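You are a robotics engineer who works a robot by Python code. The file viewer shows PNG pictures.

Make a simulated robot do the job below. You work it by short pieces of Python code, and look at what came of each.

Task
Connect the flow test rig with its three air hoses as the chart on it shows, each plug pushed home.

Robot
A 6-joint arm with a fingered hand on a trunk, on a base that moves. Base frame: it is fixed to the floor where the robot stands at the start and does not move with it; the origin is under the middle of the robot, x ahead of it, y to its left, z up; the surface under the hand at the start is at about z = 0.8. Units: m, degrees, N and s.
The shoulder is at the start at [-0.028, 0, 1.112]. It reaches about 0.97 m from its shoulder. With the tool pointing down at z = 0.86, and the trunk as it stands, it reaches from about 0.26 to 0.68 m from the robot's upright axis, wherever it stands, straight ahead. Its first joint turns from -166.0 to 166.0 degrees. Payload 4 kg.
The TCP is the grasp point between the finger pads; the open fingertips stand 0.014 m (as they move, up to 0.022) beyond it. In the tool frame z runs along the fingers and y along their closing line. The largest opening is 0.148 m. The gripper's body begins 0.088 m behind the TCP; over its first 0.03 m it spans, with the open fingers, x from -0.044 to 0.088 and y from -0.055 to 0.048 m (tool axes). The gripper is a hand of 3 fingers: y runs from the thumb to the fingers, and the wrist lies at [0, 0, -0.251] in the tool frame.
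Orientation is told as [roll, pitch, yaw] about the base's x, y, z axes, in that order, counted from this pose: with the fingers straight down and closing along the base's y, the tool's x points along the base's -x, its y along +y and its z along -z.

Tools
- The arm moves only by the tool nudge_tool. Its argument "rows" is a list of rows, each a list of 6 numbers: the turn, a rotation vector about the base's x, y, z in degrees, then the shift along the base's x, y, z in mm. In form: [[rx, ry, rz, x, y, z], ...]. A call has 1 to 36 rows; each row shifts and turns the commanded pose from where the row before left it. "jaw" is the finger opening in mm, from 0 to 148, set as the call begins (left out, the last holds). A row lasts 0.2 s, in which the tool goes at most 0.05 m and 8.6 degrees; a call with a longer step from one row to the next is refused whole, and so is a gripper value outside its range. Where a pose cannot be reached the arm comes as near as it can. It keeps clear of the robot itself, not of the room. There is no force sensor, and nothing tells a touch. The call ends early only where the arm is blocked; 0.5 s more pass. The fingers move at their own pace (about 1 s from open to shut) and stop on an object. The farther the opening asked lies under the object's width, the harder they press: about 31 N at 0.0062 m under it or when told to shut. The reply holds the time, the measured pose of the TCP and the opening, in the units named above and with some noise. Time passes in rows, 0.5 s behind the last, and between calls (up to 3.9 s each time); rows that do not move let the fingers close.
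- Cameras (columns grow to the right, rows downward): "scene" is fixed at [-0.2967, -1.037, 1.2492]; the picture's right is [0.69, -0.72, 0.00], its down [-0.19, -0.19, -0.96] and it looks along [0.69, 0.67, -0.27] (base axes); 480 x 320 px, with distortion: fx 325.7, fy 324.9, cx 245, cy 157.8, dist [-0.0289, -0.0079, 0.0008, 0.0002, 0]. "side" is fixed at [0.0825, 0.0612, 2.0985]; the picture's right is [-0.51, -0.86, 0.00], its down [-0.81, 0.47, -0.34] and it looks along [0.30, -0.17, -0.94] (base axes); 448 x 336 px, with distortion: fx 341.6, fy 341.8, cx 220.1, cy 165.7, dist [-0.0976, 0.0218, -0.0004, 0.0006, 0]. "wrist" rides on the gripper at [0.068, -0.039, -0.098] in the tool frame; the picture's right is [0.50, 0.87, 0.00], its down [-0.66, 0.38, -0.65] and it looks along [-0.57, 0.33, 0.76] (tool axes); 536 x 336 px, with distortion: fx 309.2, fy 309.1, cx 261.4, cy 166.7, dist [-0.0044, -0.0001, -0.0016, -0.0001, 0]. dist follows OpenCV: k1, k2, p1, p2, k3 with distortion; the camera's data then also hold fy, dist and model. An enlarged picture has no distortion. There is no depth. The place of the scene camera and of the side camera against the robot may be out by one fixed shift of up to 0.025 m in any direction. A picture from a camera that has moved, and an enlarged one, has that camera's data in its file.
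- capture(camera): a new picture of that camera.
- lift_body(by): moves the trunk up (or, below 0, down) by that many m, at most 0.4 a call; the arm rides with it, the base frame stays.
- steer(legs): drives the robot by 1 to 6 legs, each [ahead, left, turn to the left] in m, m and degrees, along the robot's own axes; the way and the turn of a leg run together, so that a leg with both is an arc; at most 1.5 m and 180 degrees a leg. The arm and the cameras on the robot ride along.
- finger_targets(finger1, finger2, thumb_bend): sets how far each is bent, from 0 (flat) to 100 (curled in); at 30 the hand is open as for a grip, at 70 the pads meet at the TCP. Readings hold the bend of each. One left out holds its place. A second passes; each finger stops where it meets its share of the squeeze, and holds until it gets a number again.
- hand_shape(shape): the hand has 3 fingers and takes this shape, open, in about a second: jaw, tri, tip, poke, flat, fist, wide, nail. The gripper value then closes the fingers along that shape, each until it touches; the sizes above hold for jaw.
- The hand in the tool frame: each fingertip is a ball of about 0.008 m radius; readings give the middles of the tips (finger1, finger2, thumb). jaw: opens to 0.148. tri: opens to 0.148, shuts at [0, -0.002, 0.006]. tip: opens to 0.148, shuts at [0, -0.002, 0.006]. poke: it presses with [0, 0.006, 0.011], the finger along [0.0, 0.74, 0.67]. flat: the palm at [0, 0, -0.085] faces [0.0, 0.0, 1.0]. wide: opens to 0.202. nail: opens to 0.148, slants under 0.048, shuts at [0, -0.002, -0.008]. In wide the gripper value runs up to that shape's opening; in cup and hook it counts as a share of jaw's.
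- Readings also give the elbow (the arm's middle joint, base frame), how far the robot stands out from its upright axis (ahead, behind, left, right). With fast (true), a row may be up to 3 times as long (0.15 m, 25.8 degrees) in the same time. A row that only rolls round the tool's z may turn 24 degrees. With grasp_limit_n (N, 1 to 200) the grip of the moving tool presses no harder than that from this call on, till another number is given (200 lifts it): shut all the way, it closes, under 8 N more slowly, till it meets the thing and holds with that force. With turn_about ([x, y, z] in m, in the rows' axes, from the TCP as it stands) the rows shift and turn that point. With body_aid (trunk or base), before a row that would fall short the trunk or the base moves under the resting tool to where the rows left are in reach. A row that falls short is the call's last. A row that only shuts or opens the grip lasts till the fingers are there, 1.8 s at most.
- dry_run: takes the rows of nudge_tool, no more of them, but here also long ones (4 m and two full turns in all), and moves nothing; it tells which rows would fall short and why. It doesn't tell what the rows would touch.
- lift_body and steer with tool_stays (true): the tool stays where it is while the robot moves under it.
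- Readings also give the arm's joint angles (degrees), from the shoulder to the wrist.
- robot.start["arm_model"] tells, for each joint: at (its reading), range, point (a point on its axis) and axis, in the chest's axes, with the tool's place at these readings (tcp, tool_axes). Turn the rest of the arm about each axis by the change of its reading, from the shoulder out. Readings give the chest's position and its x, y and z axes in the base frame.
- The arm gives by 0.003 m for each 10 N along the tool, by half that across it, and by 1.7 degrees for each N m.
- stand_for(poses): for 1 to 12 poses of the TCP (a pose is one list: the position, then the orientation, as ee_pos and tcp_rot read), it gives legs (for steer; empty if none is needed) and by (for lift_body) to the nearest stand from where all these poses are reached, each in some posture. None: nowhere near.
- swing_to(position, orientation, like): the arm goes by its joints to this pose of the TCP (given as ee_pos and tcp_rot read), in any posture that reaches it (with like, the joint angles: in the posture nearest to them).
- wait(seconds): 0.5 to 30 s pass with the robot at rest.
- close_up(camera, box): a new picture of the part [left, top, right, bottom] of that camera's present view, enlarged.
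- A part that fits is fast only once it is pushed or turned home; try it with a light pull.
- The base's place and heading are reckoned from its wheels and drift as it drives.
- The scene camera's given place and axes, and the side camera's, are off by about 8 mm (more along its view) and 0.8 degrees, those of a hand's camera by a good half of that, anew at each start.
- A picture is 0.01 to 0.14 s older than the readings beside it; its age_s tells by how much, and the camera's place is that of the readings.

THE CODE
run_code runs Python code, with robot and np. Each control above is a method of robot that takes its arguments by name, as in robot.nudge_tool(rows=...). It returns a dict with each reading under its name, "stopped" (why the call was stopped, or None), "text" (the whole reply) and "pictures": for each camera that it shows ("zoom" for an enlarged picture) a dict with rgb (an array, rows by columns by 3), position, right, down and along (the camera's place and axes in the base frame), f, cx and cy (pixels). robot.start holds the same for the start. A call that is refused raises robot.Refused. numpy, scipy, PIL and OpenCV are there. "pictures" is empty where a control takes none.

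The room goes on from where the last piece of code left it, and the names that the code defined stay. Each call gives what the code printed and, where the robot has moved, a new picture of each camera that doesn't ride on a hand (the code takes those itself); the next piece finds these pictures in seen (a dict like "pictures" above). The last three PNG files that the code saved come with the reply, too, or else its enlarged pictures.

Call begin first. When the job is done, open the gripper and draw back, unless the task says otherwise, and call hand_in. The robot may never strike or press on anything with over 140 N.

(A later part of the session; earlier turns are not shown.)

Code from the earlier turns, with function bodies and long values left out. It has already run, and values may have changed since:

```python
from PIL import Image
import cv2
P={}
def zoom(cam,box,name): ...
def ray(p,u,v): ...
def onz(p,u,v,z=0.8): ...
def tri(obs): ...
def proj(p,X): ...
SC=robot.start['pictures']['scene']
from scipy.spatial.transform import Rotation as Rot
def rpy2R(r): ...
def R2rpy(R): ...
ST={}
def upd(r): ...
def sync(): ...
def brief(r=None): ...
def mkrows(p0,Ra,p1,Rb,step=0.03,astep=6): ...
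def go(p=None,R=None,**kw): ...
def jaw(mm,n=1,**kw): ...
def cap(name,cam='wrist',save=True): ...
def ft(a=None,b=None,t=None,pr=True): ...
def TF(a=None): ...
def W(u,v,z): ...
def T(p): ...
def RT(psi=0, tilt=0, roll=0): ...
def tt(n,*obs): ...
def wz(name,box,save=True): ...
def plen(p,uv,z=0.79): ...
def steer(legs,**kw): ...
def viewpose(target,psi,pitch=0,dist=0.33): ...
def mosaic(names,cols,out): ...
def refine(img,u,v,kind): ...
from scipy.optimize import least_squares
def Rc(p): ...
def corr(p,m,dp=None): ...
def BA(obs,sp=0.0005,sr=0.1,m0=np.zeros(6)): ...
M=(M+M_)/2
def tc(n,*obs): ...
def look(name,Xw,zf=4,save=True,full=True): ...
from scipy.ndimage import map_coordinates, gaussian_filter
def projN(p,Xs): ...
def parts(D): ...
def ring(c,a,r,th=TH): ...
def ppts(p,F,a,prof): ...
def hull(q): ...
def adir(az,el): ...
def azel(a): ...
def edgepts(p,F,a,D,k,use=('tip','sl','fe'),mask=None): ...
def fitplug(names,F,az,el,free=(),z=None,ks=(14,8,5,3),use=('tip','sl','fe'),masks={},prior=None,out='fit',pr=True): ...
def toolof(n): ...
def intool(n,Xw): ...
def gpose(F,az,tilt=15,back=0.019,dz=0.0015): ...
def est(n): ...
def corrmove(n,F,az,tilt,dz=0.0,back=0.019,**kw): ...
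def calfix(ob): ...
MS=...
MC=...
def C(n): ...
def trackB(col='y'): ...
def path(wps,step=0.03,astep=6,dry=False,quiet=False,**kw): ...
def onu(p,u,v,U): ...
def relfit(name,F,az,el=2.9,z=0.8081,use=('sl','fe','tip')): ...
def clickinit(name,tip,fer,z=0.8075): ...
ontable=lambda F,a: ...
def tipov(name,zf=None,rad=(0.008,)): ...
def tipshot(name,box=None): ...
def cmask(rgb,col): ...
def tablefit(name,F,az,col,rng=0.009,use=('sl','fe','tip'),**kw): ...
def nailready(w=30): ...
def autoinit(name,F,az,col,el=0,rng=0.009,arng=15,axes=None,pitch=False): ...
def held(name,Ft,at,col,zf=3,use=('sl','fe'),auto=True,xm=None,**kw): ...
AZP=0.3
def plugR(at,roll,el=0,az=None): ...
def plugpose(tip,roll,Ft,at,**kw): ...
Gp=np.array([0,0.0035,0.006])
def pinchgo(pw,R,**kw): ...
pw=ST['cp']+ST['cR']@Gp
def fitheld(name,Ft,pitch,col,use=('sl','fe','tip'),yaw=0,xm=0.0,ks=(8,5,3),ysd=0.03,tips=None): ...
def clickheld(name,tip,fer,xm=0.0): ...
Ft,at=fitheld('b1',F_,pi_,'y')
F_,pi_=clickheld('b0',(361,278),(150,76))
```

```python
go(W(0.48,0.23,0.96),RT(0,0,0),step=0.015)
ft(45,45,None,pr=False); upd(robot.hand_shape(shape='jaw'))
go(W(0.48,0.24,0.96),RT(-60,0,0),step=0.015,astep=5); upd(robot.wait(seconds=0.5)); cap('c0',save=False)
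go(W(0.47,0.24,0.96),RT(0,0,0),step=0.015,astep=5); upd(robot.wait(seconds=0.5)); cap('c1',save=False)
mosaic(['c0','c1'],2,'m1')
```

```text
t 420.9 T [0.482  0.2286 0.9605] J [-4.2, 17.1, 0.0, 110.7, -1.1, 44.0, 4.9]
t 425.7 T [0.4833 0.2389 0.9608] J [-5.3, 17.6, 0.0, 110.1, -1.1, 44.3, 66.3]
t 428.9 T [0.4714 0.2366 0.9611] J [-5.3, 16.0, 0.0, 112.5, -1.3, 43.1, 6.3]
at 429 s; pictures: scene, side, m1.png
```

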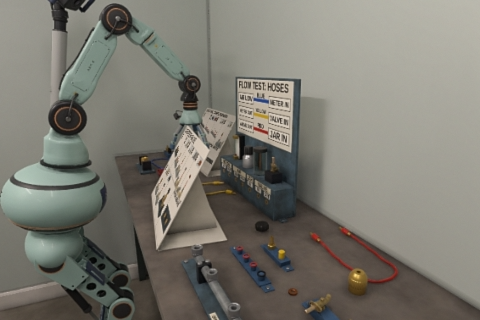

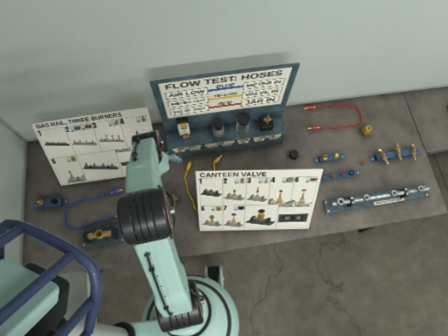

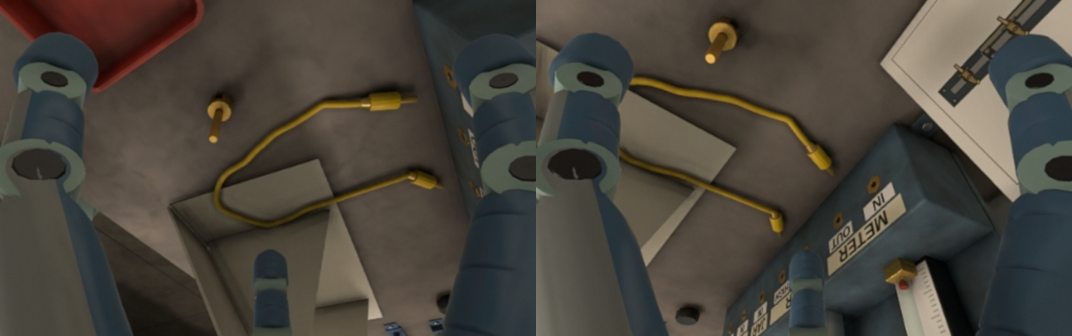

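```python
tc('rib',('c0',330,207),('c1',160,205)); tc('foot',('c0',319,160),('c1',200,149)); tc('spindle',('c0',213,139),('c1',175,58))
F_,az_=clickinit('c0',(415,100),(362,103)); print(T(F_),az_); FB,azB=clickinit('c0',(443,187),(411,176)); print('B',T(FB),azB)
look('c2',F_,4,save=False); Fa,aa=tablefit('c2',F_,az_,'y')
az=azel(aa)[0]
upd(robot.hand_shape(shape='tip')); jaw(26,2)
def hosepose(F,az,back=0.012,z=0.8155):
    R=RT(az+90,0); p=F-adir(az,0)*(0.032+back)+R[:,1]*0.002; p[2]=z; return p,R
p,R=hosepose(Fa,az); print(T(p))
go(p+[0,0,0.09],R,step=0.015,astep=5); go(p+[0,0,0.025],R,step=0.012); upd(robot.wait(seconds=0.5))
look('c3',Fa-aa*0.02,2.5,save=False)
mosaic(['o_c2','c3_f','c3'],2,'m1')
```

```text
rib [0.4542 0.0459 0.8334] [0.0092, 0.0092]
foot [0.4669 0.1022 0.8043] [0.0, 0.0]
spindle [0.4149 0.2089 0.8596] [0.0003, 0.0003]
[0.556  0.1338 0.8075] -26.101556228879993
B [0.5644 0.0104 0.8075] -51.966867056638534
F [0.558  0.1335 0.8076] az,el [-24.05   0.71] med 0.01 {}
[0.5186 0.1532 0.8155]
t 436.5 T [0.5186 0.1514 0.9056] J [5.3, 27.4, 0.0, 104.0, 1.0, 40.5, -72.0]
t 438.1 T [0.5214 0.1521 0.8397] J [5.0, 34.8, 0.0, 103.9, 1.1, 33.2, -71.9]
at 439 s; pictures: scene, side, m1.png
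```

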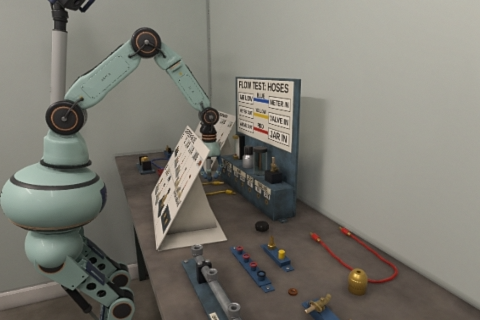

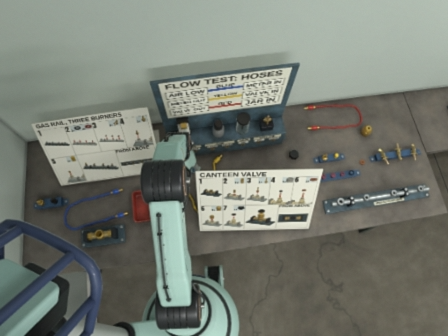

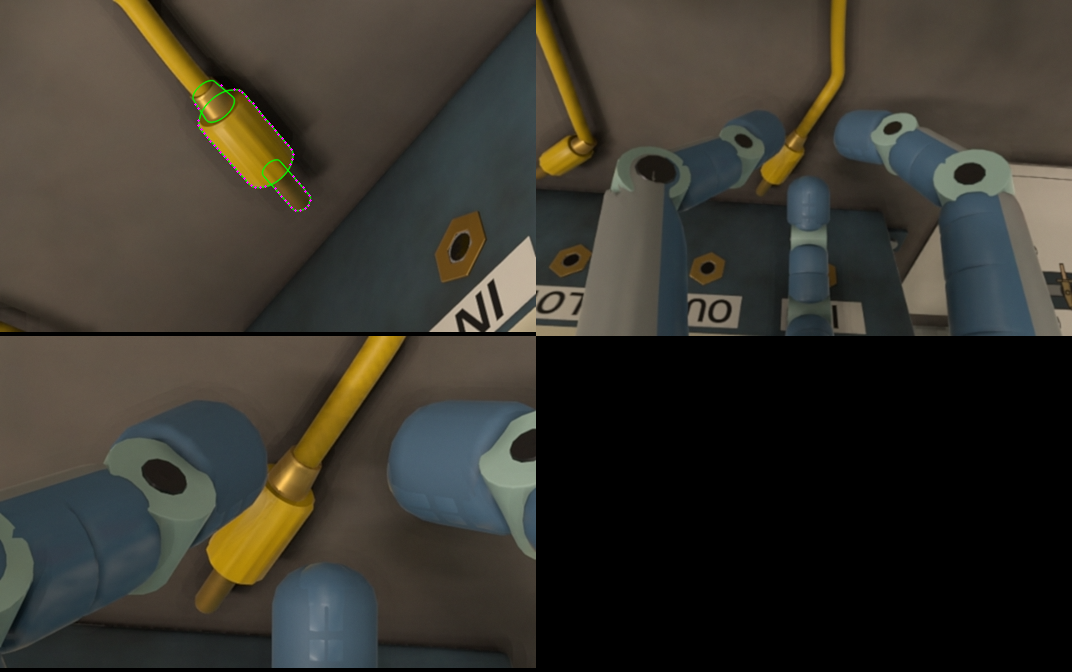

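```python
Fa,aa=tablefit('c3',Fa,az,'y',rng=0.005,arng=6)
p,R=hosepose(Fa,az); tp,_=toolof('c3'); d=p-tp; d[2]=p[2]-(tp[2]+ST['p'][2])/2; print(T(d)*1000)
go(ST['cp']+d,R,step=0.008); upd(robot.wait(seconds=0.5)); cap('g2',save=False); print(T(toolof('g2')[0]),T(ST['p']))
r=jaw(0,3,grasp_limit_n=22); print(r['gripper_width'],r['fingertips']); cap('g3',save=False)
go(ST['cp']+[0,0,0.035],step=0.006); upd(robot.wait(seconds=0.5)); print(ST['r']['fingertips']); cap('g4',save=False)
zoom('scene',[190,150,250,200],'sa')
mosaic(['g2','g3','g4','sa'],2,'m1')
```

```text
F [0.5576 0.1351 0.8081] az,el [-24.32   1.82] med 0.44 {}
[ -2.7967   2.9367 -24.46  ]
t 439.8 T [0.5175 0.1548 0.8158] J [4.8, 37.3, 0.0, 104.4, 1.2, 30.2, -71.8]
[0.5183 0.1538 0.816 ] [0.5174 0.1548 0.816 ]
0.001 [[0.0065, 0.0042, 0.0046], [-0.0032, 0.0049, 0.0057], [0.0002, -0.0108, 0.0071]]
t 444.0 T [0.5172 0.1543 0.8512] J [4.9, 32.8, 0.0, 105.1, 1.1, 33.8, -71.7]
[[0.0065, 0.0051, 0.0046], [-0.0032, 0.0049, 0.0057], [0.0002, -0.0108, 0.0071]]
sa (320, 480, 3) {'position': [-0.2968, -1.037, 1.2492], 'right': [0.6927, -0.7212, 0.0], 'down': [-0.1949, -0.1872, -0.9628], 'along': [0.6944, 0.6669, -0.2703], 'f': 2077.0, 'cx': 399.3, 'cy': 49.8, 'age_s': 0.1}
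at 445 s; pictures: scene, side, sa.png, m1.png
```

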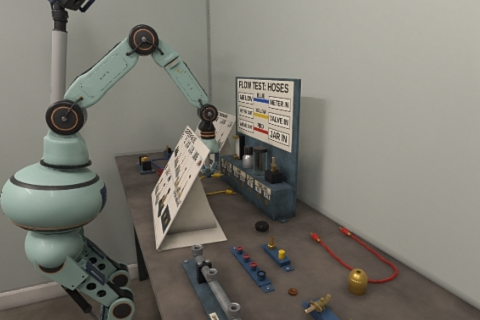

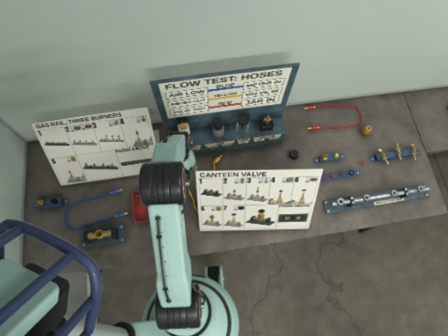

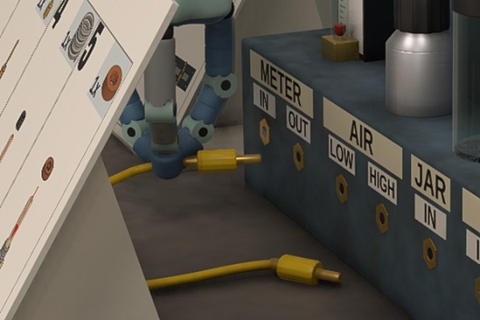

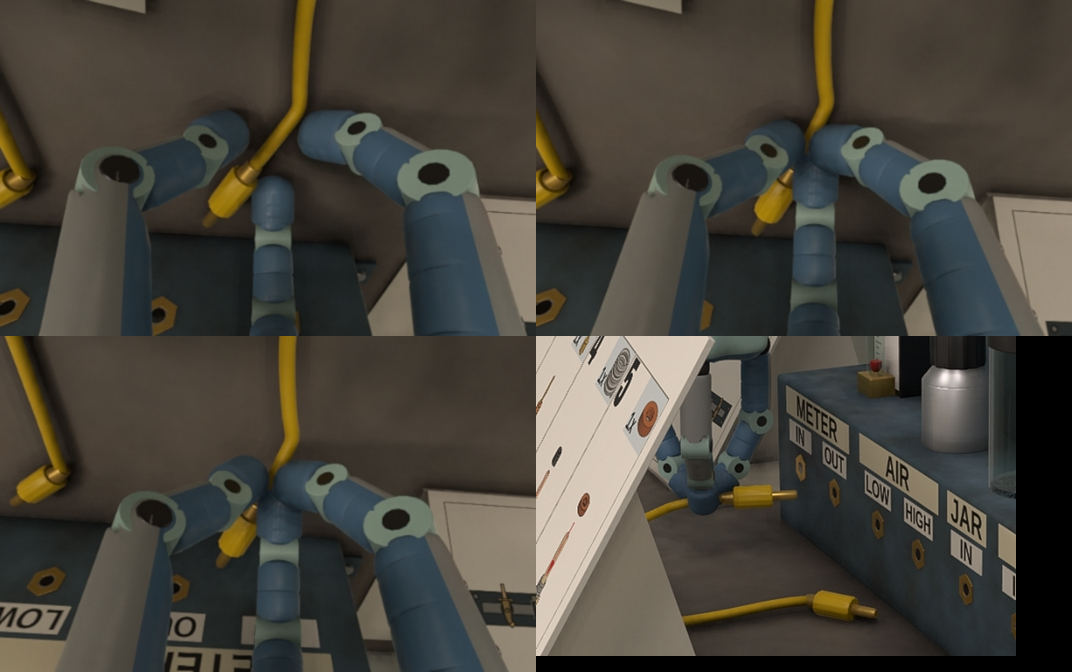

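```python
def ortho(name,ctr,half=0.016,res=0.0001):
    c=C(name); n=int(half/res); g=np.arange(-n,n+1)*res; ev=W(0,-1,0); ez=np.array([0,0,-1.])
    Xs=ctr+g[None,:,None]*ev+g[:,None,None]*ez; 
    if (ctr-c['position'])@c['along']<0.03: return None
    q=projN(c,Xs.reshape(-1,3)).reshape(len(g),len(g),2).astype(np.float32)
    return cv2.remap(P[name]['rgb'],q[...,0],q[...,1],cv2.INTER_CUBIC,borderValue=(255,0,255)),Xs
def holedet(name,ctr,dbg=None):
    o=ortho(name,ctr)
    if o is None: return None
    im,Xs=o; f=cv2.GaussianBlur(im.astype(np.float32),(0,0),2)
    brass=((f[...,0]-f[...,2])/(f.sum(-1)+20)); br=(brass>0.10)&(f[...,1]>f[...,2])
    n,lab,st,ce=cv2.connectedComponentsWithStats((~br).astype(np.uint8),connectivity=4); best=None
    for k in range(1,n):
        x,y,w,h,ar=st[k]
        if x==0 or y==0 or x+w>=im.shape[1] or y+h>=im.shape[0]: continue
        if 2500<ar<8500 and 0.75<w/h<1.33 and ar/(w*h)>0.7: best=k
    if best is None: return None
    cx,cy=ce[best]; yy,xx=np.mgrid[:im.shape[0],:im.shape[1]]
    # refine on the red channel's radial edge
    pts=[]
    for it in range(2):
        pts=[]
        for th in np.linspace(0,2*np.pi,48,endpoint=False):
            rr=np.arange(22,52,0.5); v=map_coordinates(f[...,0],[cy+rr*np.sin(th),cx+rr*np.cos(th)],order=1); lv=(v[:6].mean()+v[-8:].mean())/2
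            j=np.argmax(v>lv); pts.append((cx+rr[j]*np.cos(th),cy+rr[j]*np.sin(th)))
        pts=np.array(pts); s=least_squares(lambda x:np.hypot(pts[:,0]-x[0],pts[:,1]-x[1])-x[2],[cx,cy,37],loss='soft_l1'); cx,cy,rad=s.x
    n_=im.shape[0]//2; Xw=ctr+(cx-n_)*0.0001*W(0,-1,0)+(cy-n_)*0.0001*np.array([0,0,-1.])
    if dbg is not None: d=im.copy(); cv2.circle(d,(int(cx),int(cy)),int(rad),(0,255,0),1); dbg.append(cv2.resize(d,(160,160)))
    return proj(C(name),Xw),Xw,rad*0.1
PORT={k:W(0.5885+0.0004*(k-1),0.169-0.0635*(k-1),0.850) for k in range(1,8)}
names=['g5','g6','g7','f0','f1','f2','f3','c1','c2','c3_f','g2','g4','a1_f','a2_f','b0','b1','b2','b0_f','b1_f','c0']
dbg=[];PO=[]
for n in names:
    for k in range(1,6):
        r=holedet(n,PORT[k],dbg)
        if r: PO.append((k,n,*r[0])); print(n,k,T(r[1]),round(r[2],2))
while len(dbg)%6: dbg.append(np.zeros((160,160,3),np.uint8))
Image.fromarray(np.vstack([np.hstack(dbg[i:i+6]) for i in range(0,len(dbg),6)])).save('m1.png')
```

```text
Traceback (most recent call last):
  File "code75", line 39, in <module>
    Image.fromarray(np.vstack([np.hstack(dbg[i:i+6]) for i in range(0,len(dbg),6)])).save('m1.png')
                    ~~~~~~~~~^^^^^^^^^^^^^^^^^^^^^^^^^^^^^^^^^^^^^^^^^^^^^^^^^^^^^^
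ValueError: need at least one array to concatenate
at 445 s; pictures: none, as the robot has not moved
```

```python
ims=[]
for n,k in [('c2',1),('g5',2),('g6',2),('f1',2),('c3_f',2),('g4',3)]:
    im,_=ortho(n,PORT[k]); f=cv2.GaussianBlur(im.astype(np.float32),(0,0),2); b=((f[...,0]-f[...,2])/(f.sum(-1)+20))
    ims.append(np.vstack([im,np.dstack([np.clip(b*600,0,255)]*3).astype(np.uint8)]))
Image.fromarray(cv2.resize(np.hstack(ims),None,fx=0.6,fy=0.6)).save('m1.png')
```

```text
at 445 s; pictures: m1.png
```

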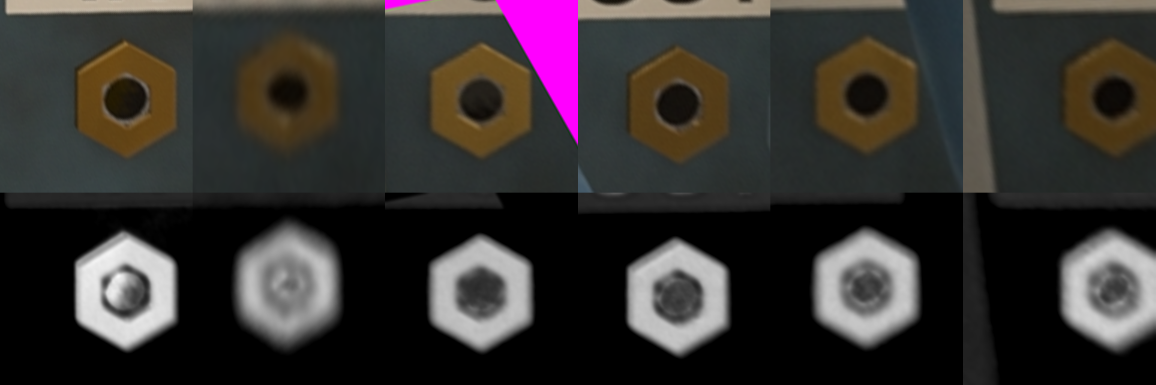

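```python
def holedet(name,ctr,dbg=None,half=0.018,minc=0.75):
    o=ortho(name,ctr,half)
    if o is None: return None
    im,Xs=o; f=cv2.GaussianBlur(im.astype(np.float32),(0,0),1.5); s=np.clip(f[...,0]-f[...,2],-5,None)*(f[...,1]>5)
    yy,xx=np.mgrid[-100:101,-100:101]; hexm=(np.abs(xx)<=85)&(np.abs(xx)*0.5+np.abs(yy)*0.866<=85); t=cv2.GaussianBlur((hexm&(np.hypot(xx,yy)>39)).astype(np.float32),(0,0),3)
    sc=cv2.matchTemplate(s.astype(np.float32),t,cv2.TM_CCOEFF_NORMED); _,mx,_,loc=cv2.minMaxLoc(sc)
    if mx<minc: return None
    cx,cy=loc[0]+100,loc[1]+100
    for it in range(2):
        pts=[]
        for th in np.linspace(0,2*np.pi,48,endpoint=False):
            rr=np.arange(20,60,0.5); v=map_coordinates(f[...,0],[cy+rr*np.sin(th),cx+rr*np.cos(th)],order=1); lv=(v[:6].mean()+v[-8:].mean())/2
            j=np.argmax(v>lv); pts.append((cx+rr[j]*np.cos(th),cy+rr[j]*np.sin(th)))
        pts=np.array(pts); s=least_squares(lambda x:np.hypot(pts[:,0]-x[0],pts[:,1]-x[1])-x[2],[cx,cy,37],loss='cauchy'); cx,cy,rad=s.x
    n_=im.shape[0]//2; Xw=ctr+(cx-n_)*0.0001*W(0,-1,0)+(cy-n_)*0.0001*np.array([0,0,-1.])
    if dbg is not None: d=im.copy(); cv2.circle(d,(int(cx),int(cy)),int(rad),(0,255,0),1); dbg.append(cv2.resize(d,(160,160)))
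    return proj(C(name),Xw),Xw,rad*0.1,mx
def showdbg(dbg,out='m1'):
    if not dbg: return
    while len(dbg)%6: dbg.append(np.zeros((160,160,3),np.uint8))
    Image.fromarray(np.vstack([np.hstack(dbg[i:i+6]) for i in range(0,len(dbg),6)])).save(out+'.png')
dbg=[];PO=[]
for n in names:
    for k in range(1,6):
        r=holedet(n,PORT[k],dbg)
        if r: PO.append((k,n,*r[0])); print(n,k,T(r[1]),round(r[2],2),round(r[3],2))
showdbg(dbg)
def fitrow(PO,x0,fixsp=None,fixz=None):
    vs=sorted({o[1] for o in PO})
    def pt(x,k): return W(x[0],x[1],x[2])+(k-1)*x[3]*adir(x[4]-90,0)
    def res(x):
        D=x[5:].reshape(-1,6); Cs={v:corr(P[v],M,D[i]) for i,v in enumerate(vs)}
        e=[(proj(Cs[n],pt(x,k))-(u,v))/(0.3 if P[n]['f']<400 else 0.6) for k,n,u,v in PO]
        return np.r_[np.ravel(e),(D[:,:3]/0.0008).ravel(),(D[:,3:]/np.radians(0.12)).ravel(),(x[3]-(fixsp or x0[3]))/(1e-5 if fixsp else 0.002),(x[4]-x0[4])/0.7,(x[2]-(fixz or x0[2]))/(2e-4 if fixz else 0.01)]
    s=least_squares(res,np.r_[x0,np.zeros(6*len(vs))],loss='soft_l1',x_scale=np.r_[1e-3,1e-3,1e-3,1e-4,0.2,np.full(6*len(vs),1e-3)])
    sd=np.sqrt(np.diag(np.linalg.inv(s.jac.T@s.jac)))[:5]; print('row',s.x[:5].round(5),'sd',sd.round(4),'rms',np.sqrt(np.mean(s.fun[:2*len(PO)]**2)).round(2))
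    return s.x[:5],{k:pt(s.x,k) for k in range(1,8)}
ROW,PORT=fitrow(PO,np.array([0.5885,0.169,0.85,0.0635,0.3]))
```

```text
g5 1 [0.5885 0.1658 0.8503] 3.36 0.8
g5 2 [0.5889 0.1056 0.8507] 3.31 0.9
g5 3 [0.5893 0.0361 0.8515] 3.37 0.91
g6 2 [0.5889 0.1056 0.8493] 3.63 0.97
g7 2 [0.5889 0.1055 0.8495] 3.62 0.96
f0 1 [0.5885 0.1648 0.8476] 3.26 0.93
f0 2 [0.5889 0.1047 0.8481] 3.41 0.89
f0 3 [0.5893 0.0353 0.849 ] 3.35 0.83
f0 4 [ 0.5897 -0.0241  0.8493] 3.43 0.75
f1 2 [0.5889 0.1048 0.8486] 3.47 0.97
f2 2 [0.5889 0.1048 0.8486] 3.45 0.82
f3 2 [0.5889 0.1047 0.8485] 3.32 0.81
c1 1 [0.5885 0.1637 0.849 ] 3.37 0.85
c1 2 [0.5889 0.1042 0.8496] 3.34 0.79
c2 1 [0.5885 0.1641 0.8496] 3.49 0.96
c3_f 2 [0.5889 0.1055 0.8502] 3.54 0.97
c3_f 3 [0.5893 0.0356 0.8507] 3.5 0.96
g4 3 [0.5893 0.0328 0.8498] 3.47 0.81
a1_f 2 [0.5889 0.1038 0.8472] 3.32 0.85
b2 2 [0.5889 0.1033 0.8481] 3.29 0.81
b2 4 [ 0.5897 -0.0261  0.8493] 3.41 0.76
b0_f 1 [0.5885 0.1641 0.8474] 3.63 0.94
b0_f 2 [0.5889 0.1031 0.8477] 3.47 0.88
b1_f 1 [0.5885 0.164  0.8487] 3.63 0.98
row [0.5861 0.1677 0.8505 0.0632 0.6018] sd [0.001  0.0007 0.0008 0.0005 0.2053] rms 3.73
at 445 s; pictures: m1.png
```

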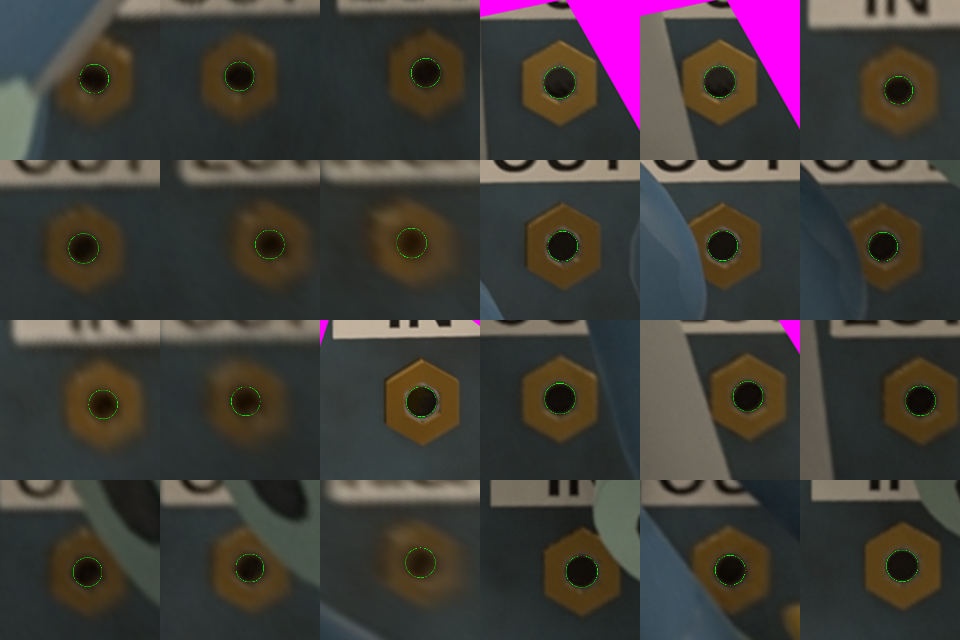

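```python
def fitrow(PO,PORT,az0=0.4,rigid=None):
    vs=sorted({o[1] for o in PO}); ks=sorted({o[0] for o in PO}); T0={k:T(PORT[k]) for k in PORT}; vref=np.mean([T0[k][1] for k in ks]); uref=np.mean([T0[k][0] for k in ks])
    def pt(x,k):
        v=x[3+ks.index(k)] if k in ks else T0[k][1]+np.mean([x[3+i]-T0[j][1] for i,j in enumerate(ks)])
        return W(x[0]-(v-vref)*np.tan(np.radians(x[2])),v,x[1])
    n0=3+len(ks)
    def res(x):
        D=x[n0:].reshape(-1,6); Cs={v:corr(P[v],M,D[i]) for i,v in enumerate(vs)}
        e=[(proj(Cs[n],pt(x,k))-(u,v))/(0.3 if P[n]['f']<400 else 0.6) for k,n,u,v in PO]
        return np.r_[np.ravel(e),(D[:,:3]/0.0008).ravel(),(D[:,3:]/np.radians(0.12)).ravel(),(x[2]-az0)/0.7,(x[1]-0.850)/0.003]
    s=least_squares(res,np.r_[uref,0.85,az0,[T0[k][1] for k in ks],np.zeros(6*len(vs))],loss='soft_l1',x_scale=np.r_[1e-3,1e-3,0.2,np.full(len(ks)+6*len(vs),1e-3)])
    sd=np.sqrt(np.diag(np.linalg.inv(s.jac.T@s.jac)))[:n0]; print('row',s.x[:n0].round(4),'sd',sd.round(4),'rms',np.sqrt(np.mean(s.fun[:2*len(PO)]**2)).round(2))
    out={k:pt(s.x,k) for k in PORT}; print({k:T(v).round(4).tolist() for k,v in out.items()}); return s.x[2],out
for k,v in {5:-0.088,6:-0.153,7:-0.214}.items(): PORT[k]=W(0.59,v,0.85)
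AZP,PORT=fitrow(PO,PORT)
# held plug
def wzt(name,Xt,zf=4):
    q=cap(name+'_f',save=False); tp,tR=toolof(name+'_f'); u,v=proj(corr(q,M),tp+tR@np.array(Xt)); w=536/zf;h=336/zf
    l=float(np.clip(u-w/2,0,536-w));t=float(np.clip(v-h/2,0,336-h)); return wz(name,[l,t,l+w,t+h],save=False)
wzt('h0',[-0.04,-0.005,0.007],4); mosaic(['h0_f','h0'],2,'m1')
```

```text
row [ 0.5881  0.85    0.83    0.1653  0.1054  0.0355 -0.0244] sd [0.0007 0.0006 0.1206 0.0003 0.0005 0.0007 0.0011] rms 0.15
{1: [0.5868, 0.1653, 0.85], 2: [0.5876, 0.1054, 0.85], 3: [0.5886, 0.0355, 0.85], 4: [0.5895, -0.0244, 0.85], 5: [0.5905, -0.0905, 0.85], 6: [0.5914, -0.1555, 0.85], 7: [0.5923, -0.2165, 0.85]}
at 445 s; pictures: m1.png
```

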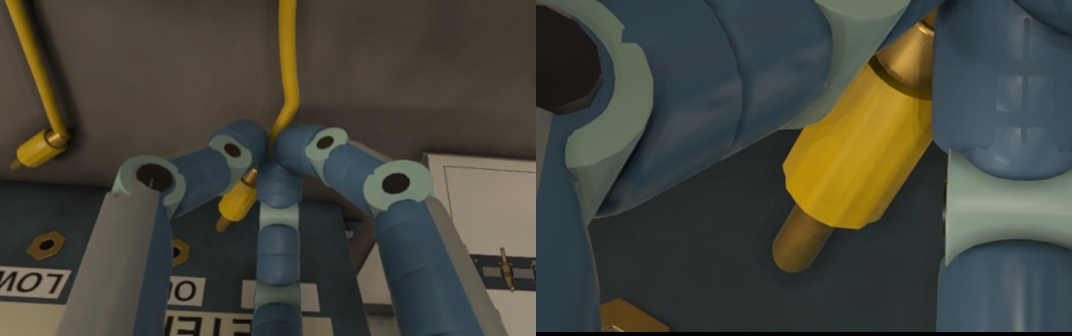

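```python
def darkc(name,u,v,r=6):
    im=gaussian_filter(P[name]['rgb'][...,0].astype(float),0.6)
    for it in range(3):
        x0,y0=int(round(u)),int(round(v)); ys,xs=np.mgrid[y0-r-3:y0+r+4,x0-r:x0+r+1]; w=im[ys,xs]; m=((xs-u)/(0.55*r))**2+((ys-v)/(1.3*r))**2<=1
        lo,hi=w[m].min(),np.percentile(w[m],90); wt=np.clip((lo+0.6*(hi-lo)-w),0,None)*m; u,v=(wt*xs).sum()/wt.sum(),(wt*ys).sum()/wt.sum()
    return u,v
P['sref']=P['sa']; SREF={k:darkc('sref',*uv) for k,uv in {1:(264,131),2:(298,157),3:(341,187),4:(382,218)}.items()}; print(SREF)
def calscene(MC0):
    def res(m): return np.r_[np.concatenate([(proj(corr(P['sref'],m),PORT[k])-uv)/0.3 for k,uv in SREF.items()]),(m-MC0)[:3]/0.005,(m-MC0)[3:]/0.005]
    s=least_squares(res,MC0,x_scale=0.01); print('scene',s.x[:3]*1000,np.degrees(s.x[3:]),(s.fun[:-6]*0.3).round(1)); return s.x
MC0=MC.copy(); MC=calscene(MC0)
def sz(name,Xw,zf=6):
    u,v=proj(corr(SC,MC),Xw); w=480/zf;h=320/zf; r=robot.close_up(camera='scene',box=[int(u-w/2),int(v-h/2),int(u-w/2)+int(w),int(v-h/2)+int(h)]); P[name]=r['pictures']['zoom']; return P[name]
t_=tc('tip',('h0',252,258),('sref',260,158)); f_=tc('sl rear',('h0',375,62),('sref',198,160)); a_=(t_-f_)/np.linalg.norm(t_-f_); print(np.linalg.norm(t_-f_),azel(a_))
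Fw,aw,_=fitplug(['h0'],t_-a_*0.0155,*azel(a_),use=('sl','tip'),ks=(10,6,4,3),out='f1')
Fw,aw,_=fitplug(['h0','sref'],t_-a_*0.0155,*azel(a_),use=('sl','tip'),ks=(6,4,3),out='f2')
print(intool('h0',Fw),toolof('h0')[1].T@aw,T(toolof('h0')[0]),T(ST['p']))
```

```text
{1: (np.float64(263.99676318275624), np.float64(129.51496492053084)), 2: (np.float64(298.19066231379685), np.float64(156.40321857940017)), 3: (np.float64(341.3271406047958), np.float64(188.00335146722998)), 4: (np.float64(381.6464336570305), np.float64(217.80286274139002))}
scene [24.8892 -2.7864 19.8474] [ 0.9984 -0.4584 -0.2077] [ 0.1  0.9 -0.2 -0.8 -0.1 -0.2  0.2  0.1]
tip [0.5709 0.129  0.8439] [0.0003, 0.0003]
sl rear [0.5337 0.1433 0.8425] [0.0004, 0.0004]
0.03989298769407913 (np.float64(-20.984808978274778), np.float64(1.9179805196082642))
F [0.5557 0.1347 0.8438] az,el [-20.46   2.06] med 0.47 {}
F [0.5564 0.1346 0.8432] az,el [-20.54   1.94] med 0.5 {}
[-0.0444  0.001   0.0092] [-0.9973  0.0648 -0.0339] [0.5156 0.152  0.8523] [0.5172 0.1543 0.851 ]
at 445 s; pictures: f1.png, f2.png
```

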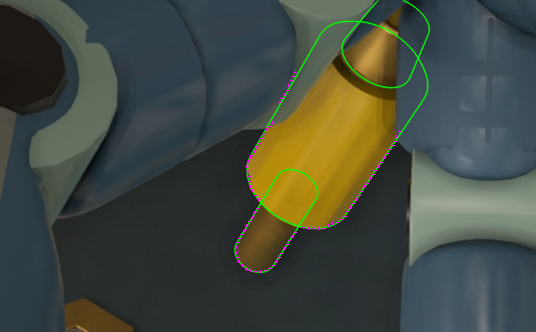

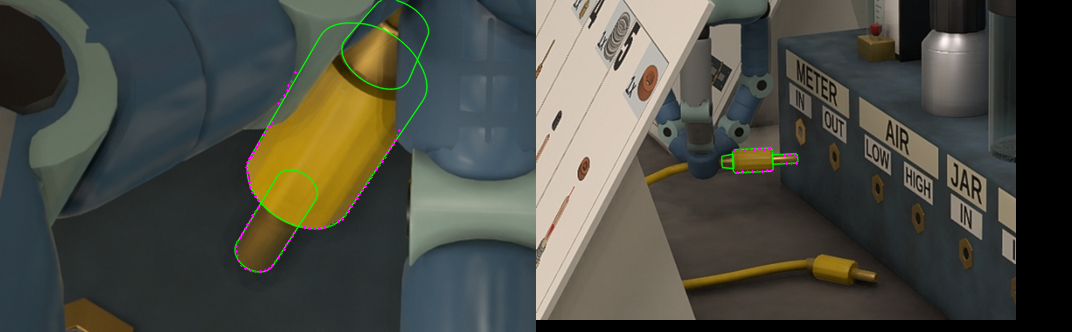

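```python
def C(n):
    p=P[n]; pos=np.array(p['position'])
    if pos[2]>2: return corr(p,MS)
    if np.linalg.norm(pos-SC['position'])<0.01: return corr(p,MC)
    return corr(p,M,p.get('dp'))
def localize(names,ks):
    ob=[];dbg=[]
    for n in names: P[n].pop('dp',None)
    for n in names:
        for k in ks:
            r=holedet(n,PORT[k],dbg,minc=0.72)
            if r and 3.1<r[2]<3.9: ob.append((n,k,r[0]))
    def res(d): return np.r_[np.ravel([(proj(corr(P[n],M,d),PORT[k])-uv)/(0.3 if P[n]['f']<400 else 0.6) for n,k,uv in ob]),d[:3]/0.001,d[3:]/np.radians(0.12)]
    s=least_squares(res,np.zeros(6),x_scale=1e-3,loss='soft_l1')
    for n in names: P[n]['dp']=s.x
    print('ports seen',[(n,k) for n,k,_ in ob],'dp',(T(s.x[:3])*1000).round(1)); return len(ob)
def portoff(F,a,k):
    n=adir(AZP,0); tip=F+a*0.016; gap=(PORT[k]-tip)@n; o=tip-PORT[k]; lat=np.cross([0,0,1.],n)
    print('gap %.1f mm; tip off axis: left %.2f up %.2f mm; az %.1f el %.1f'%(gap*1000,o@lat*1000,o[2]*1000,azel(a)[0]-AZP,azel(a)[1])); return gap,o@lat,o[2]
H={}
def meas(k,ks=None,use=('sl','tip'),scene=True,zf=4,kk=(8,5,3),ctr=0.008):
    upd(robot.wait(seconds=0.5)); wzt('h0',H['F']+H['a']*ctr,zf); localize(['h0','h0_f'],ks or [k-1,k,k+1] if k not in(1,7) else ([1,2] if k==1 else [6,7]))
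    c=C('h0'); p=P['h0']; dp=p['dp']; tp,tR=toolof('h0'); tp=tp+dp[:3]
    F,a=tp+tR@H['F'],tR@H['a']; nm=['h0']
    if scene: sz('h1',F); nm.append('h1')
    F,a,_=fitplug(nm,F,*azel(a),use=use,ks=kk,out=None,pr=False)
    H['F'],H['a']=tR.T@(F-tp),tR.T@a; H['Fw'],H['aw']=F,a; print('in tool',(H['F']*1000).round(1),H['a'].round(3),ST['r']['fingertips'])
    mosaic(['h0_f']+['o_'+n for n in nm],2,'m1'); H['off']=portoff(F,a,k); return H['off']
def align(k,gap,turn=True,step=0.004,dz=0,**kw):
    n=adir(AZP,0); a=H['aw']; tip=H['Fw']+a*0.016; Rr=np.eye(3)
    if turn:
        az,el=azel(a); R1=Rot.from_euler('z',AZP-az,degrees=True).as_matrix(); Rr=Rot.from_rotvec(np.cross(R1@a,n)).as_matrix()@R1
    r=ST['cR']@(H['F']+H['a']*0.016); d=(PORT[k]-n*gap+[0,0,dz])-tip
    return go(ST['cp']+r+d-Rr@r,Rr@ST['cR'],step=step,astep=2,**kw)
H.update(F=intool('h0',Fw),a=toolof('h0')[1].T@aw,Fw=Fw,aw=aw)
align(2,0.012); meas(2)
```

```text
t 447.3 T [0.5168 0.1086 0.8584] J [9.9, 33.6, 0.0, 101.9, 1.6, 38.4, -98.4]
ports seen [('h0', 2), ('h0_f', 2), ('h0_f', 3)] dp [-0.2 -0.  -0.5]
in tool [-46.2   0.9   9.4] [-0.997  0.069 -0.043] [[0.0068, 0.0047, 0.0063], [-0.0032, 0.0049, 0.0057], [0.0002, -0.0108, 0.0071]]
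gap 8.9 mm; tip off axis: left 1.92 up -2.00 mm; az 0.3 el 0.4
at 448 s; pictures: scene, side, m1.png
```

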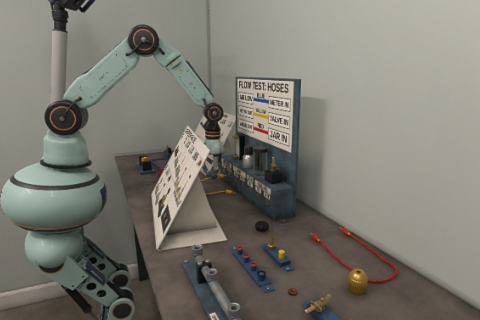

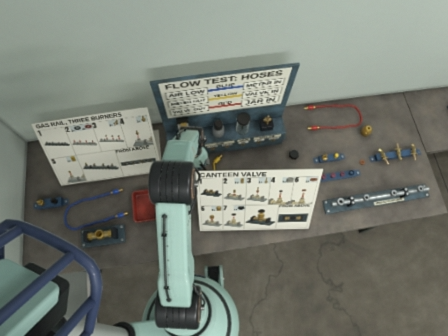

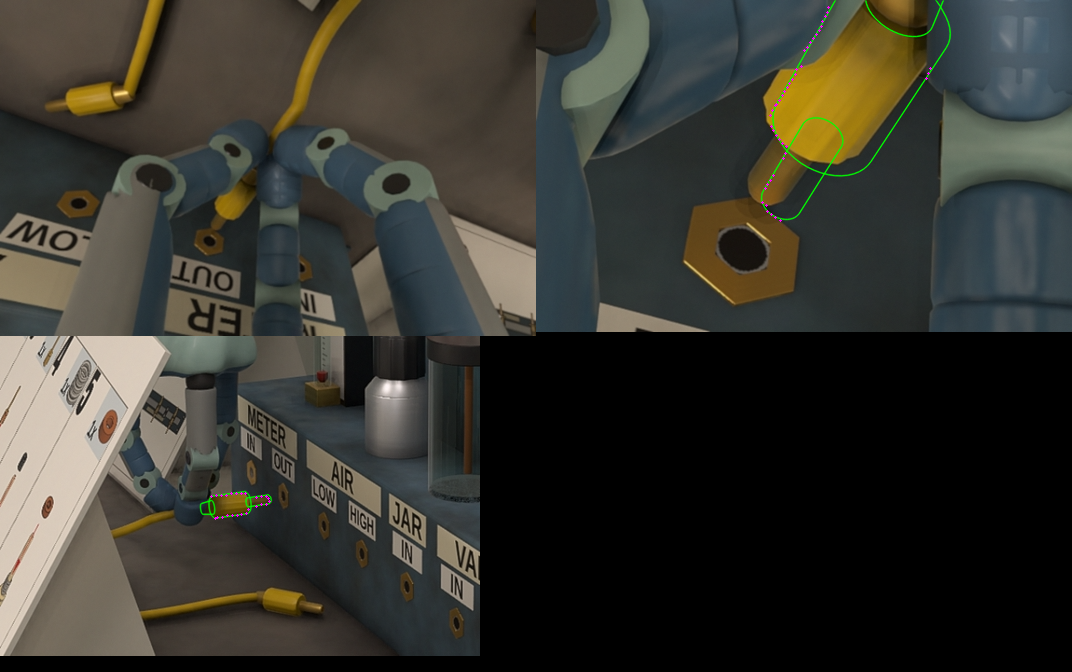

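```python
COL='y'
def score(rgb,part):
    f=gaussian_filter(rgb.astype(float),(0.8,0.8,0)); R_,G_,B_=f[...,0],f[...,1],f[...,2]; s=f.sum(-1)+15
    if part!='sl': return (R_-B_)/s
    return {'y':(np.minimum(R_,G_*1.25)-B_)/s,'r':(R_-G_*1.15)/s,'b':(B_-0.5*R_-0.75*G_)/s}[COL]
def edgepts(p,F,a,D,k,use=('tip','sl','fe'),mask=None):
    im=gaussian_filter(p['rgb'].astype(float),(0.8,0.8,0)); SS={n:score(p['rgb'],n) for n in use}; H_={n:hull(ppts(p,F,a,pr)) for n,pr in parts(D).items()}
    H_['hose']=hull(ppts(p,F,a,[(-D['ls']-D['lf'],0.003),(-D['ls']-D['lf']-0.01,0.003)])); out=[]
    scale=p['f']/np.linalg.norm(F-p['position'])/1000; k=max(2,k*min(1.3,scale/7)); sp=5 if scale>4 else 2.5
    for n in use:
        h=H_[n]; hh=np.vstack([h,h[:1]]); L=np.r_[0,np.cumsum(np.linalg.norm(np.diff(hh,axis=0),axis=1))]
        for s in np.arange(0,L[-1],sp):
            i=np.searchsorted(L,s,side='right')-1; t=(hh[i+1]-hh[i]);t/=np.linalg.norm(t); q=hh[i]+t*(s-L[i]); nr=np.array([t[1],-t[0]])
            if any(cv2.pointPolygonTest(H_[o].astype(np.float32),tuple(map(float,q)),True)>-min(3,scale*0.6) for o in H_ if o!=n): continue
            if not(k+4<q[0]<im.shape[1]-k-4 and k+4<q[1]<im.shape[0]-k-4): continue
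            if mask is not None and mask(q,n): continue
            ts=np.arange(-k-3,k+3.01,0.5); xy=q+np.outer(ts,nr); v=map_coordinates(SS[n],[xy[:,1],xy[:,0]],order=1)
            g=-np.gradient(v)*2; w=g*np.exp(-0.5*(ts/k)**2); j=6+np.argmax(w[6:-6])
            if g[j]<0.018 or j<=6 or j>=len(ts)-7: continue
            c3=np.stack([map_coordinates(im[...,c],[xy[:,1],xy[:,0]],order=1) for c in range(3)],1)
            o=c3[j+6]; isf=(o[2]>1.32*o[0] and o[2]>1.1*o[1] and o[2]>45) or (o[1]>o[0]+3 and o[1]>o[2]+2 and o[1]>75)
            if isf: continue
            # sub-pixel: half-way between inner and outer colour
            dv=c3[j-6]-c3[j+6]; pr=(c3[j-6:j+7]-c3[j+6])@dv/(dv@dv+1e-9); tt_=ts[j-6]-0.25+0.5*np.clip(pr,0,1).sum()
            out.append((n,q+nr*tt_,nr))
    return out
def refit(k,use=('sl','tip'),scene=True,kk=(22,14,8,5,3)):
    p=P['h0']; tp,tR=toolof('h0'); tp=tp+p.get('dp',np.zeros(6))[:3]; F,a=tp+tR@H['F'],tR@H['a']; nm=['h0']+(['h1'] if scene else [])
    piv=F-a*0.036
    F,a,_=fitplug(nm,F,*azel(a),use=use,ks=kk,out=None,pr=False,prior=lambda F_,a_:(F_-a_*0.036-piv)/0.002)
    H['F'],H['a']=tR.T@(F-tp),tR.T@a; H['Fw'],H['aw']=F,a; print('in tool',(H['F']*1000).round(1),H['a'].round(3),ST['r']['fingertips'])
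    mosaic(['h0_f']+['o_'+n for n in nm],2,'m1'); H['off']=portoff(F,a,k); return H['off']
def meas(k,ks=None,use=('sl','tip'),scene=True,zf=4,kk=(16,10,6,4,3),ctr=0.004):
    upd(robot.wait(seconds=0.5)); wzt('h0',H['F']+H['a']*ctr,zf); localize(['h0','h0_f'],ks or [j for j in(k-1,k,k+1) if 1<=j<=7])
    if scene: tp,tR=toolof('h0'); sz('h1',tp+tR@H['F'])
    return refit(k,use,scene,kk)
H['F']=np.array([-0.0444,0.0,0.0095]); H['a']=np.array([-0.999,0.02,-0.02]); H['a']/=np.linalg.norm(H['a'])
refit(2)
```

```text
in tool [-44.1  -1.5   9.1] [-1.     0.01  -0.029] [[0.0068, 0.0047, 0.0063], [-0.0032, 0.0049, 0.0057], [0.0002, -0.0108, 0.0071]]
gap 11.2 mm; tip off axis: left -1.30 up -1.83 mm; az -3.1 el -0.4
at 448 s; pictures: m1.png
```

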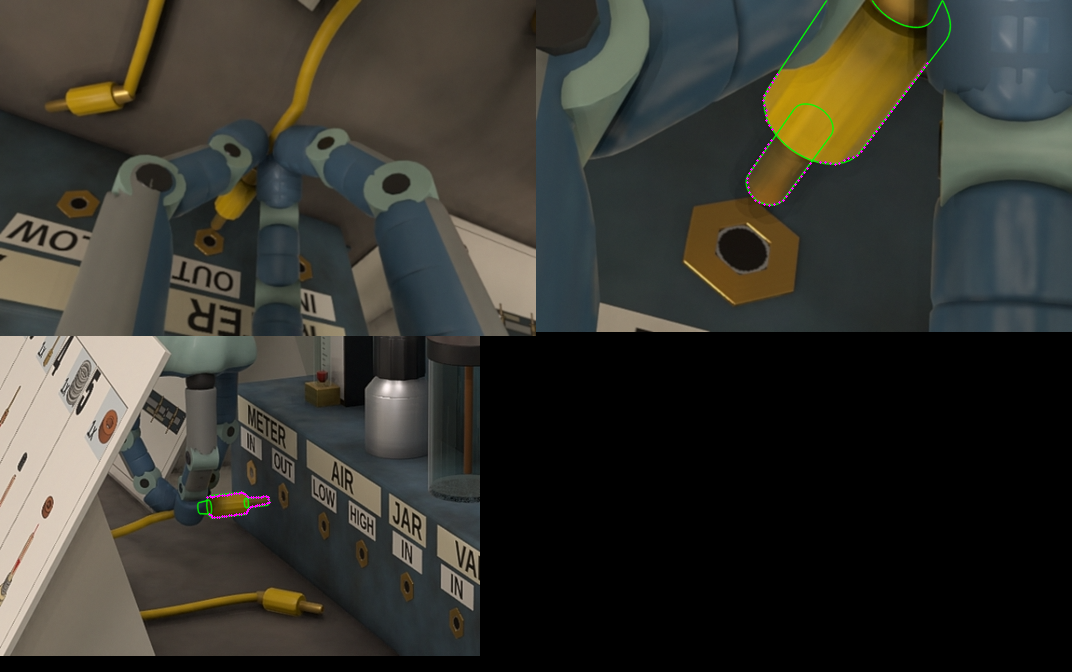

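```python
align(2,0.007); meas(2); align(2,0.003,turn=False,step=0.002); meas(2)
```

```text
t 448.6 T [0.5208 0.1079 0.8613] J [9.9, 33.6, 0.0, 101.3, 1.4, 38.6, -101.3]
ports seen [('h0', 2), ('h0_f', 2), ('h0_f', 3)] dp [-0.1  0.9  0.2]
in tool [-44.1  -1.5   8.9] [-0.999  0.009 -0.037] [[0.0068, 0.0047, 0.0063], [-0.0032, 0.0049, 0.0057], [0.0002, -0.0108, 0.0071]]
gap 7.4 mm; tip off axis: left 0.39 up 1.18 mm; az -0.0 el 0.5
t 449.8 T [0.5245 0.106  0.8601] J [9.9, 34.2, 0.0, 100.3, 1.4, 39.0, -101.2]
ports seen [('h0', 2), ('h0_f', 2), ('h0_f', 3)] dp [-0.7  1.7  0. ]
in tool [-44.4  -1.4   9.2] [-0.999  0.008 -0.037] [[0.0068, 0.0047, 0.0063], [-0.0032, 0.0049, 0.0057], [0.0002, -0.0108, 0.0071]]
gap 2.7 mm; tip off axis: left -0.39 up -0.45 mm; az -0.1 el 0.5
at 450 s; pictures: scene, side, m1.png
```

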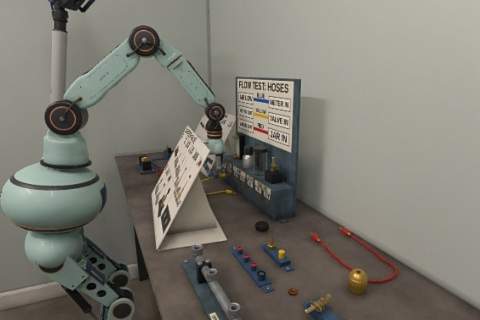

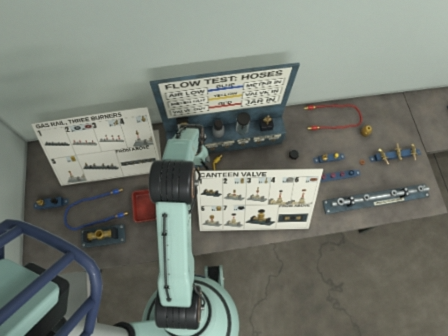

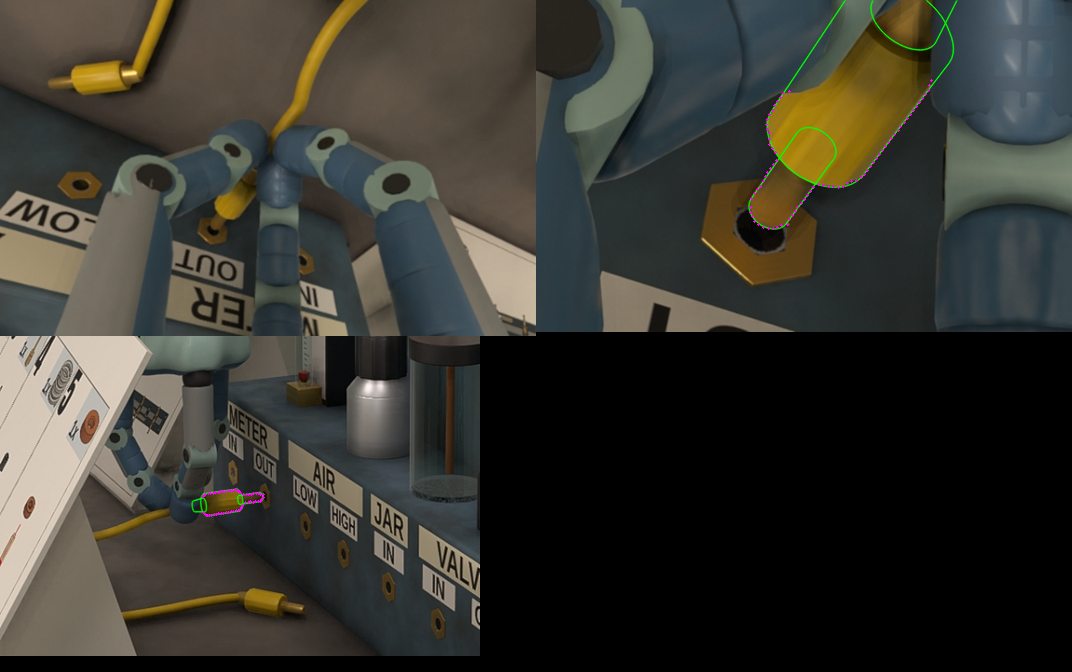

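```python
def push(d,left=0,up=0,step=0.0015):
    n=adir(AZP,0); return go(ST['cp']+n*d+np.cross([0,0,1.],n)*left+[0,0,up],None,step=step)
push(0.002,0.0003,0.0003); push(0.006); meas(2,ks=[1,3],use=('sl',),kk=(10,6,4,3))
```

```text
t 450.9 T [0.5282 0.1065 0.8597] J [9.8, 34.4, 0.0, 99.9, 1.3, 39.2, -101.1]
t 452.0 T [0.5327 0.1081 0.8605] J [9.7, 35.0, 0.0, 98.6, 1.3, 40.0, -100.9]
ports seen [('h0_f', 1), ('h0_f', 3)] dp [-1.5  0.5 -0.7]
in tool [-44.   -1.3   9.3] [-0.999  0.021 -0.033] [[0.0068, 0.0047, 0.0063], [-0.0032, 0.0049, 0.0057], [0.0002, -0.0108, 0.0071]]
gap -4.5 mm; tip off axis: left 0.64 up -0.26 mm; az 0.7 el 0.2
at 452 s; pictures: scene, side, m1.png
```

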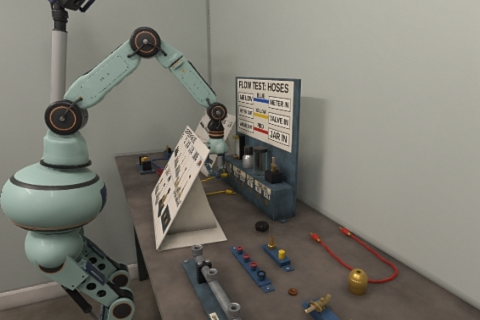

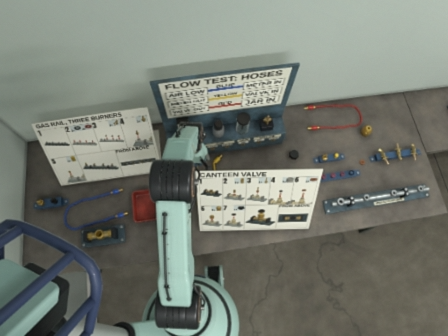

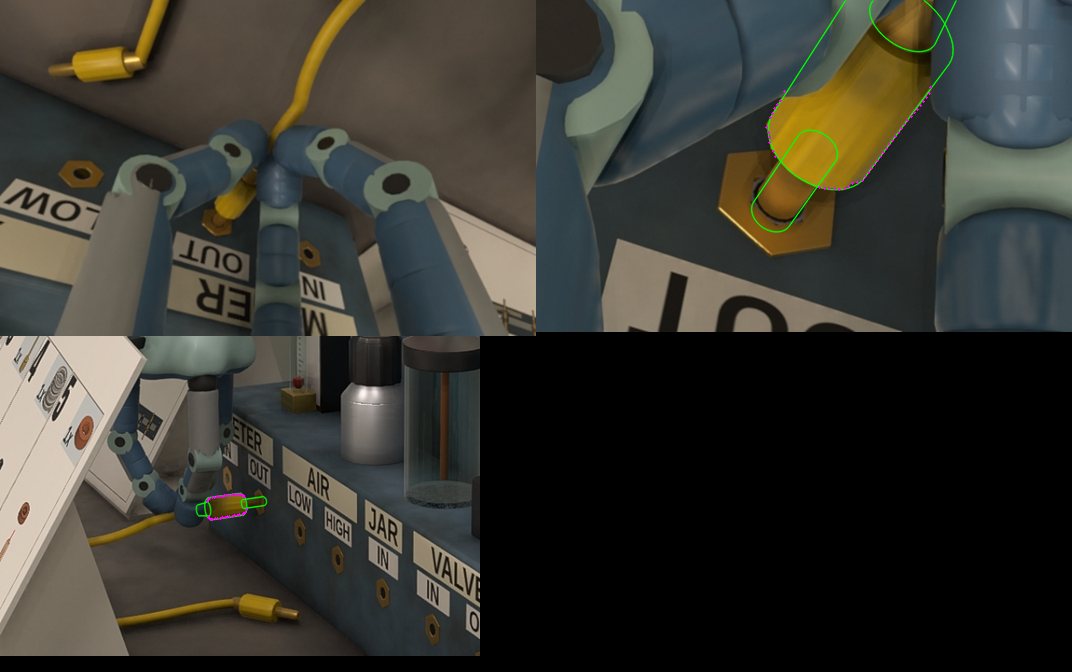

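```python
push(0.004); meas(2,ks=[1,3],use=('sl',),kk=(10,6,4,3))
def lean(deg,piv,axis=None):
    n=adir(AZP,0); ax=np.cross(n,[0,0,1.]) if axis is None else np.array(axis,float); Rr=Rot.from_rotvec(ax*np.radians(deg)).as_matrix(); r=ST['cR']@np.array(piv)
    go(ST['cp']+r-Rr@r,Rr@ST['cR'],step=0.002,astep=1.5); print('tool z',T(ST['cR'][:,2]))
lean(4,[-0.010,0,0.010]); meas(2,ks=[1,3],use=('sl',),kk=(16,10,6,4,3))
lean(4,[-0.010,0,0.010]); meas(2,ks=[1,3],use=('sl',),kk=(16,10,6,4,3))
```

```text
t 453.5 T [0.5346 0.1068 0.8602] J [9.6, 35.4, 0.0, 97.8, 1.2, 40.5, -100.8]
ports seen [('h0_f', 1), ('h0_f', 3)] dp [ 0.3  0.1 -0.5]
in tool [-43.4  -0.8   9.2] [-0.999  0.035 -0.028] [[0.0057, 0.0043, 0.0048], [-0.0024, 0.0054, 0.0052], [-0.0005, -0.0096, 0.0059]]
gap -6.3 mm; tip off axis: left 1.45 up -0.35 mm; az 1.4 el -0.2
t 454.8 T [0.5353 0.1071 0.8601] J [10.0, 33.8, 0.0, 101.5, 2.8, 34.5, -102.3]
tool z [ 0.0422 -0.0012 -0.9991]
ports seen [('h0_f', 1), ('h0_f', 3)] dp [-0.5 -0.3  0. ]
in tool [-43.2  -0.9  10.5] [-0.999 -0.004 -0.042] [[0.0057, 0.0043, 0.0048], [-0.0024, 0.0054, 0.0052], [-0.0005, -0.0096, 0.0059]]
gap -8.1 mm; tip off axis: left 0.13 up 1.61 mm; az -0.9 el 4.6
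t 456.4 T [0.5363 0.1069 0.859 ] J [10.4, 32.0, 0.0, 106.0, 5.4, 27.5, -105.4]
tool z [ 0.1118 -0.0002 -0.9937]
ports seen [('h0_f', 1), ('h0_f', 3)] dp [-0.7 -0.2  0.7]
in tool [-42.6  -2.5  11.9] [-0.991 -0.106 -0.08 ] [[0.0057, 0.0043, 0.0048], [-0.0024, 0.0054, 0.0052], [-0.0005, -0.0096, 0.0059]]
gap -6.7 mm; tip off axis: left -2.22 up 4.77 mm; az -6.6 el 11.2
at 457 s; pictures: scene, side, m1.png
```

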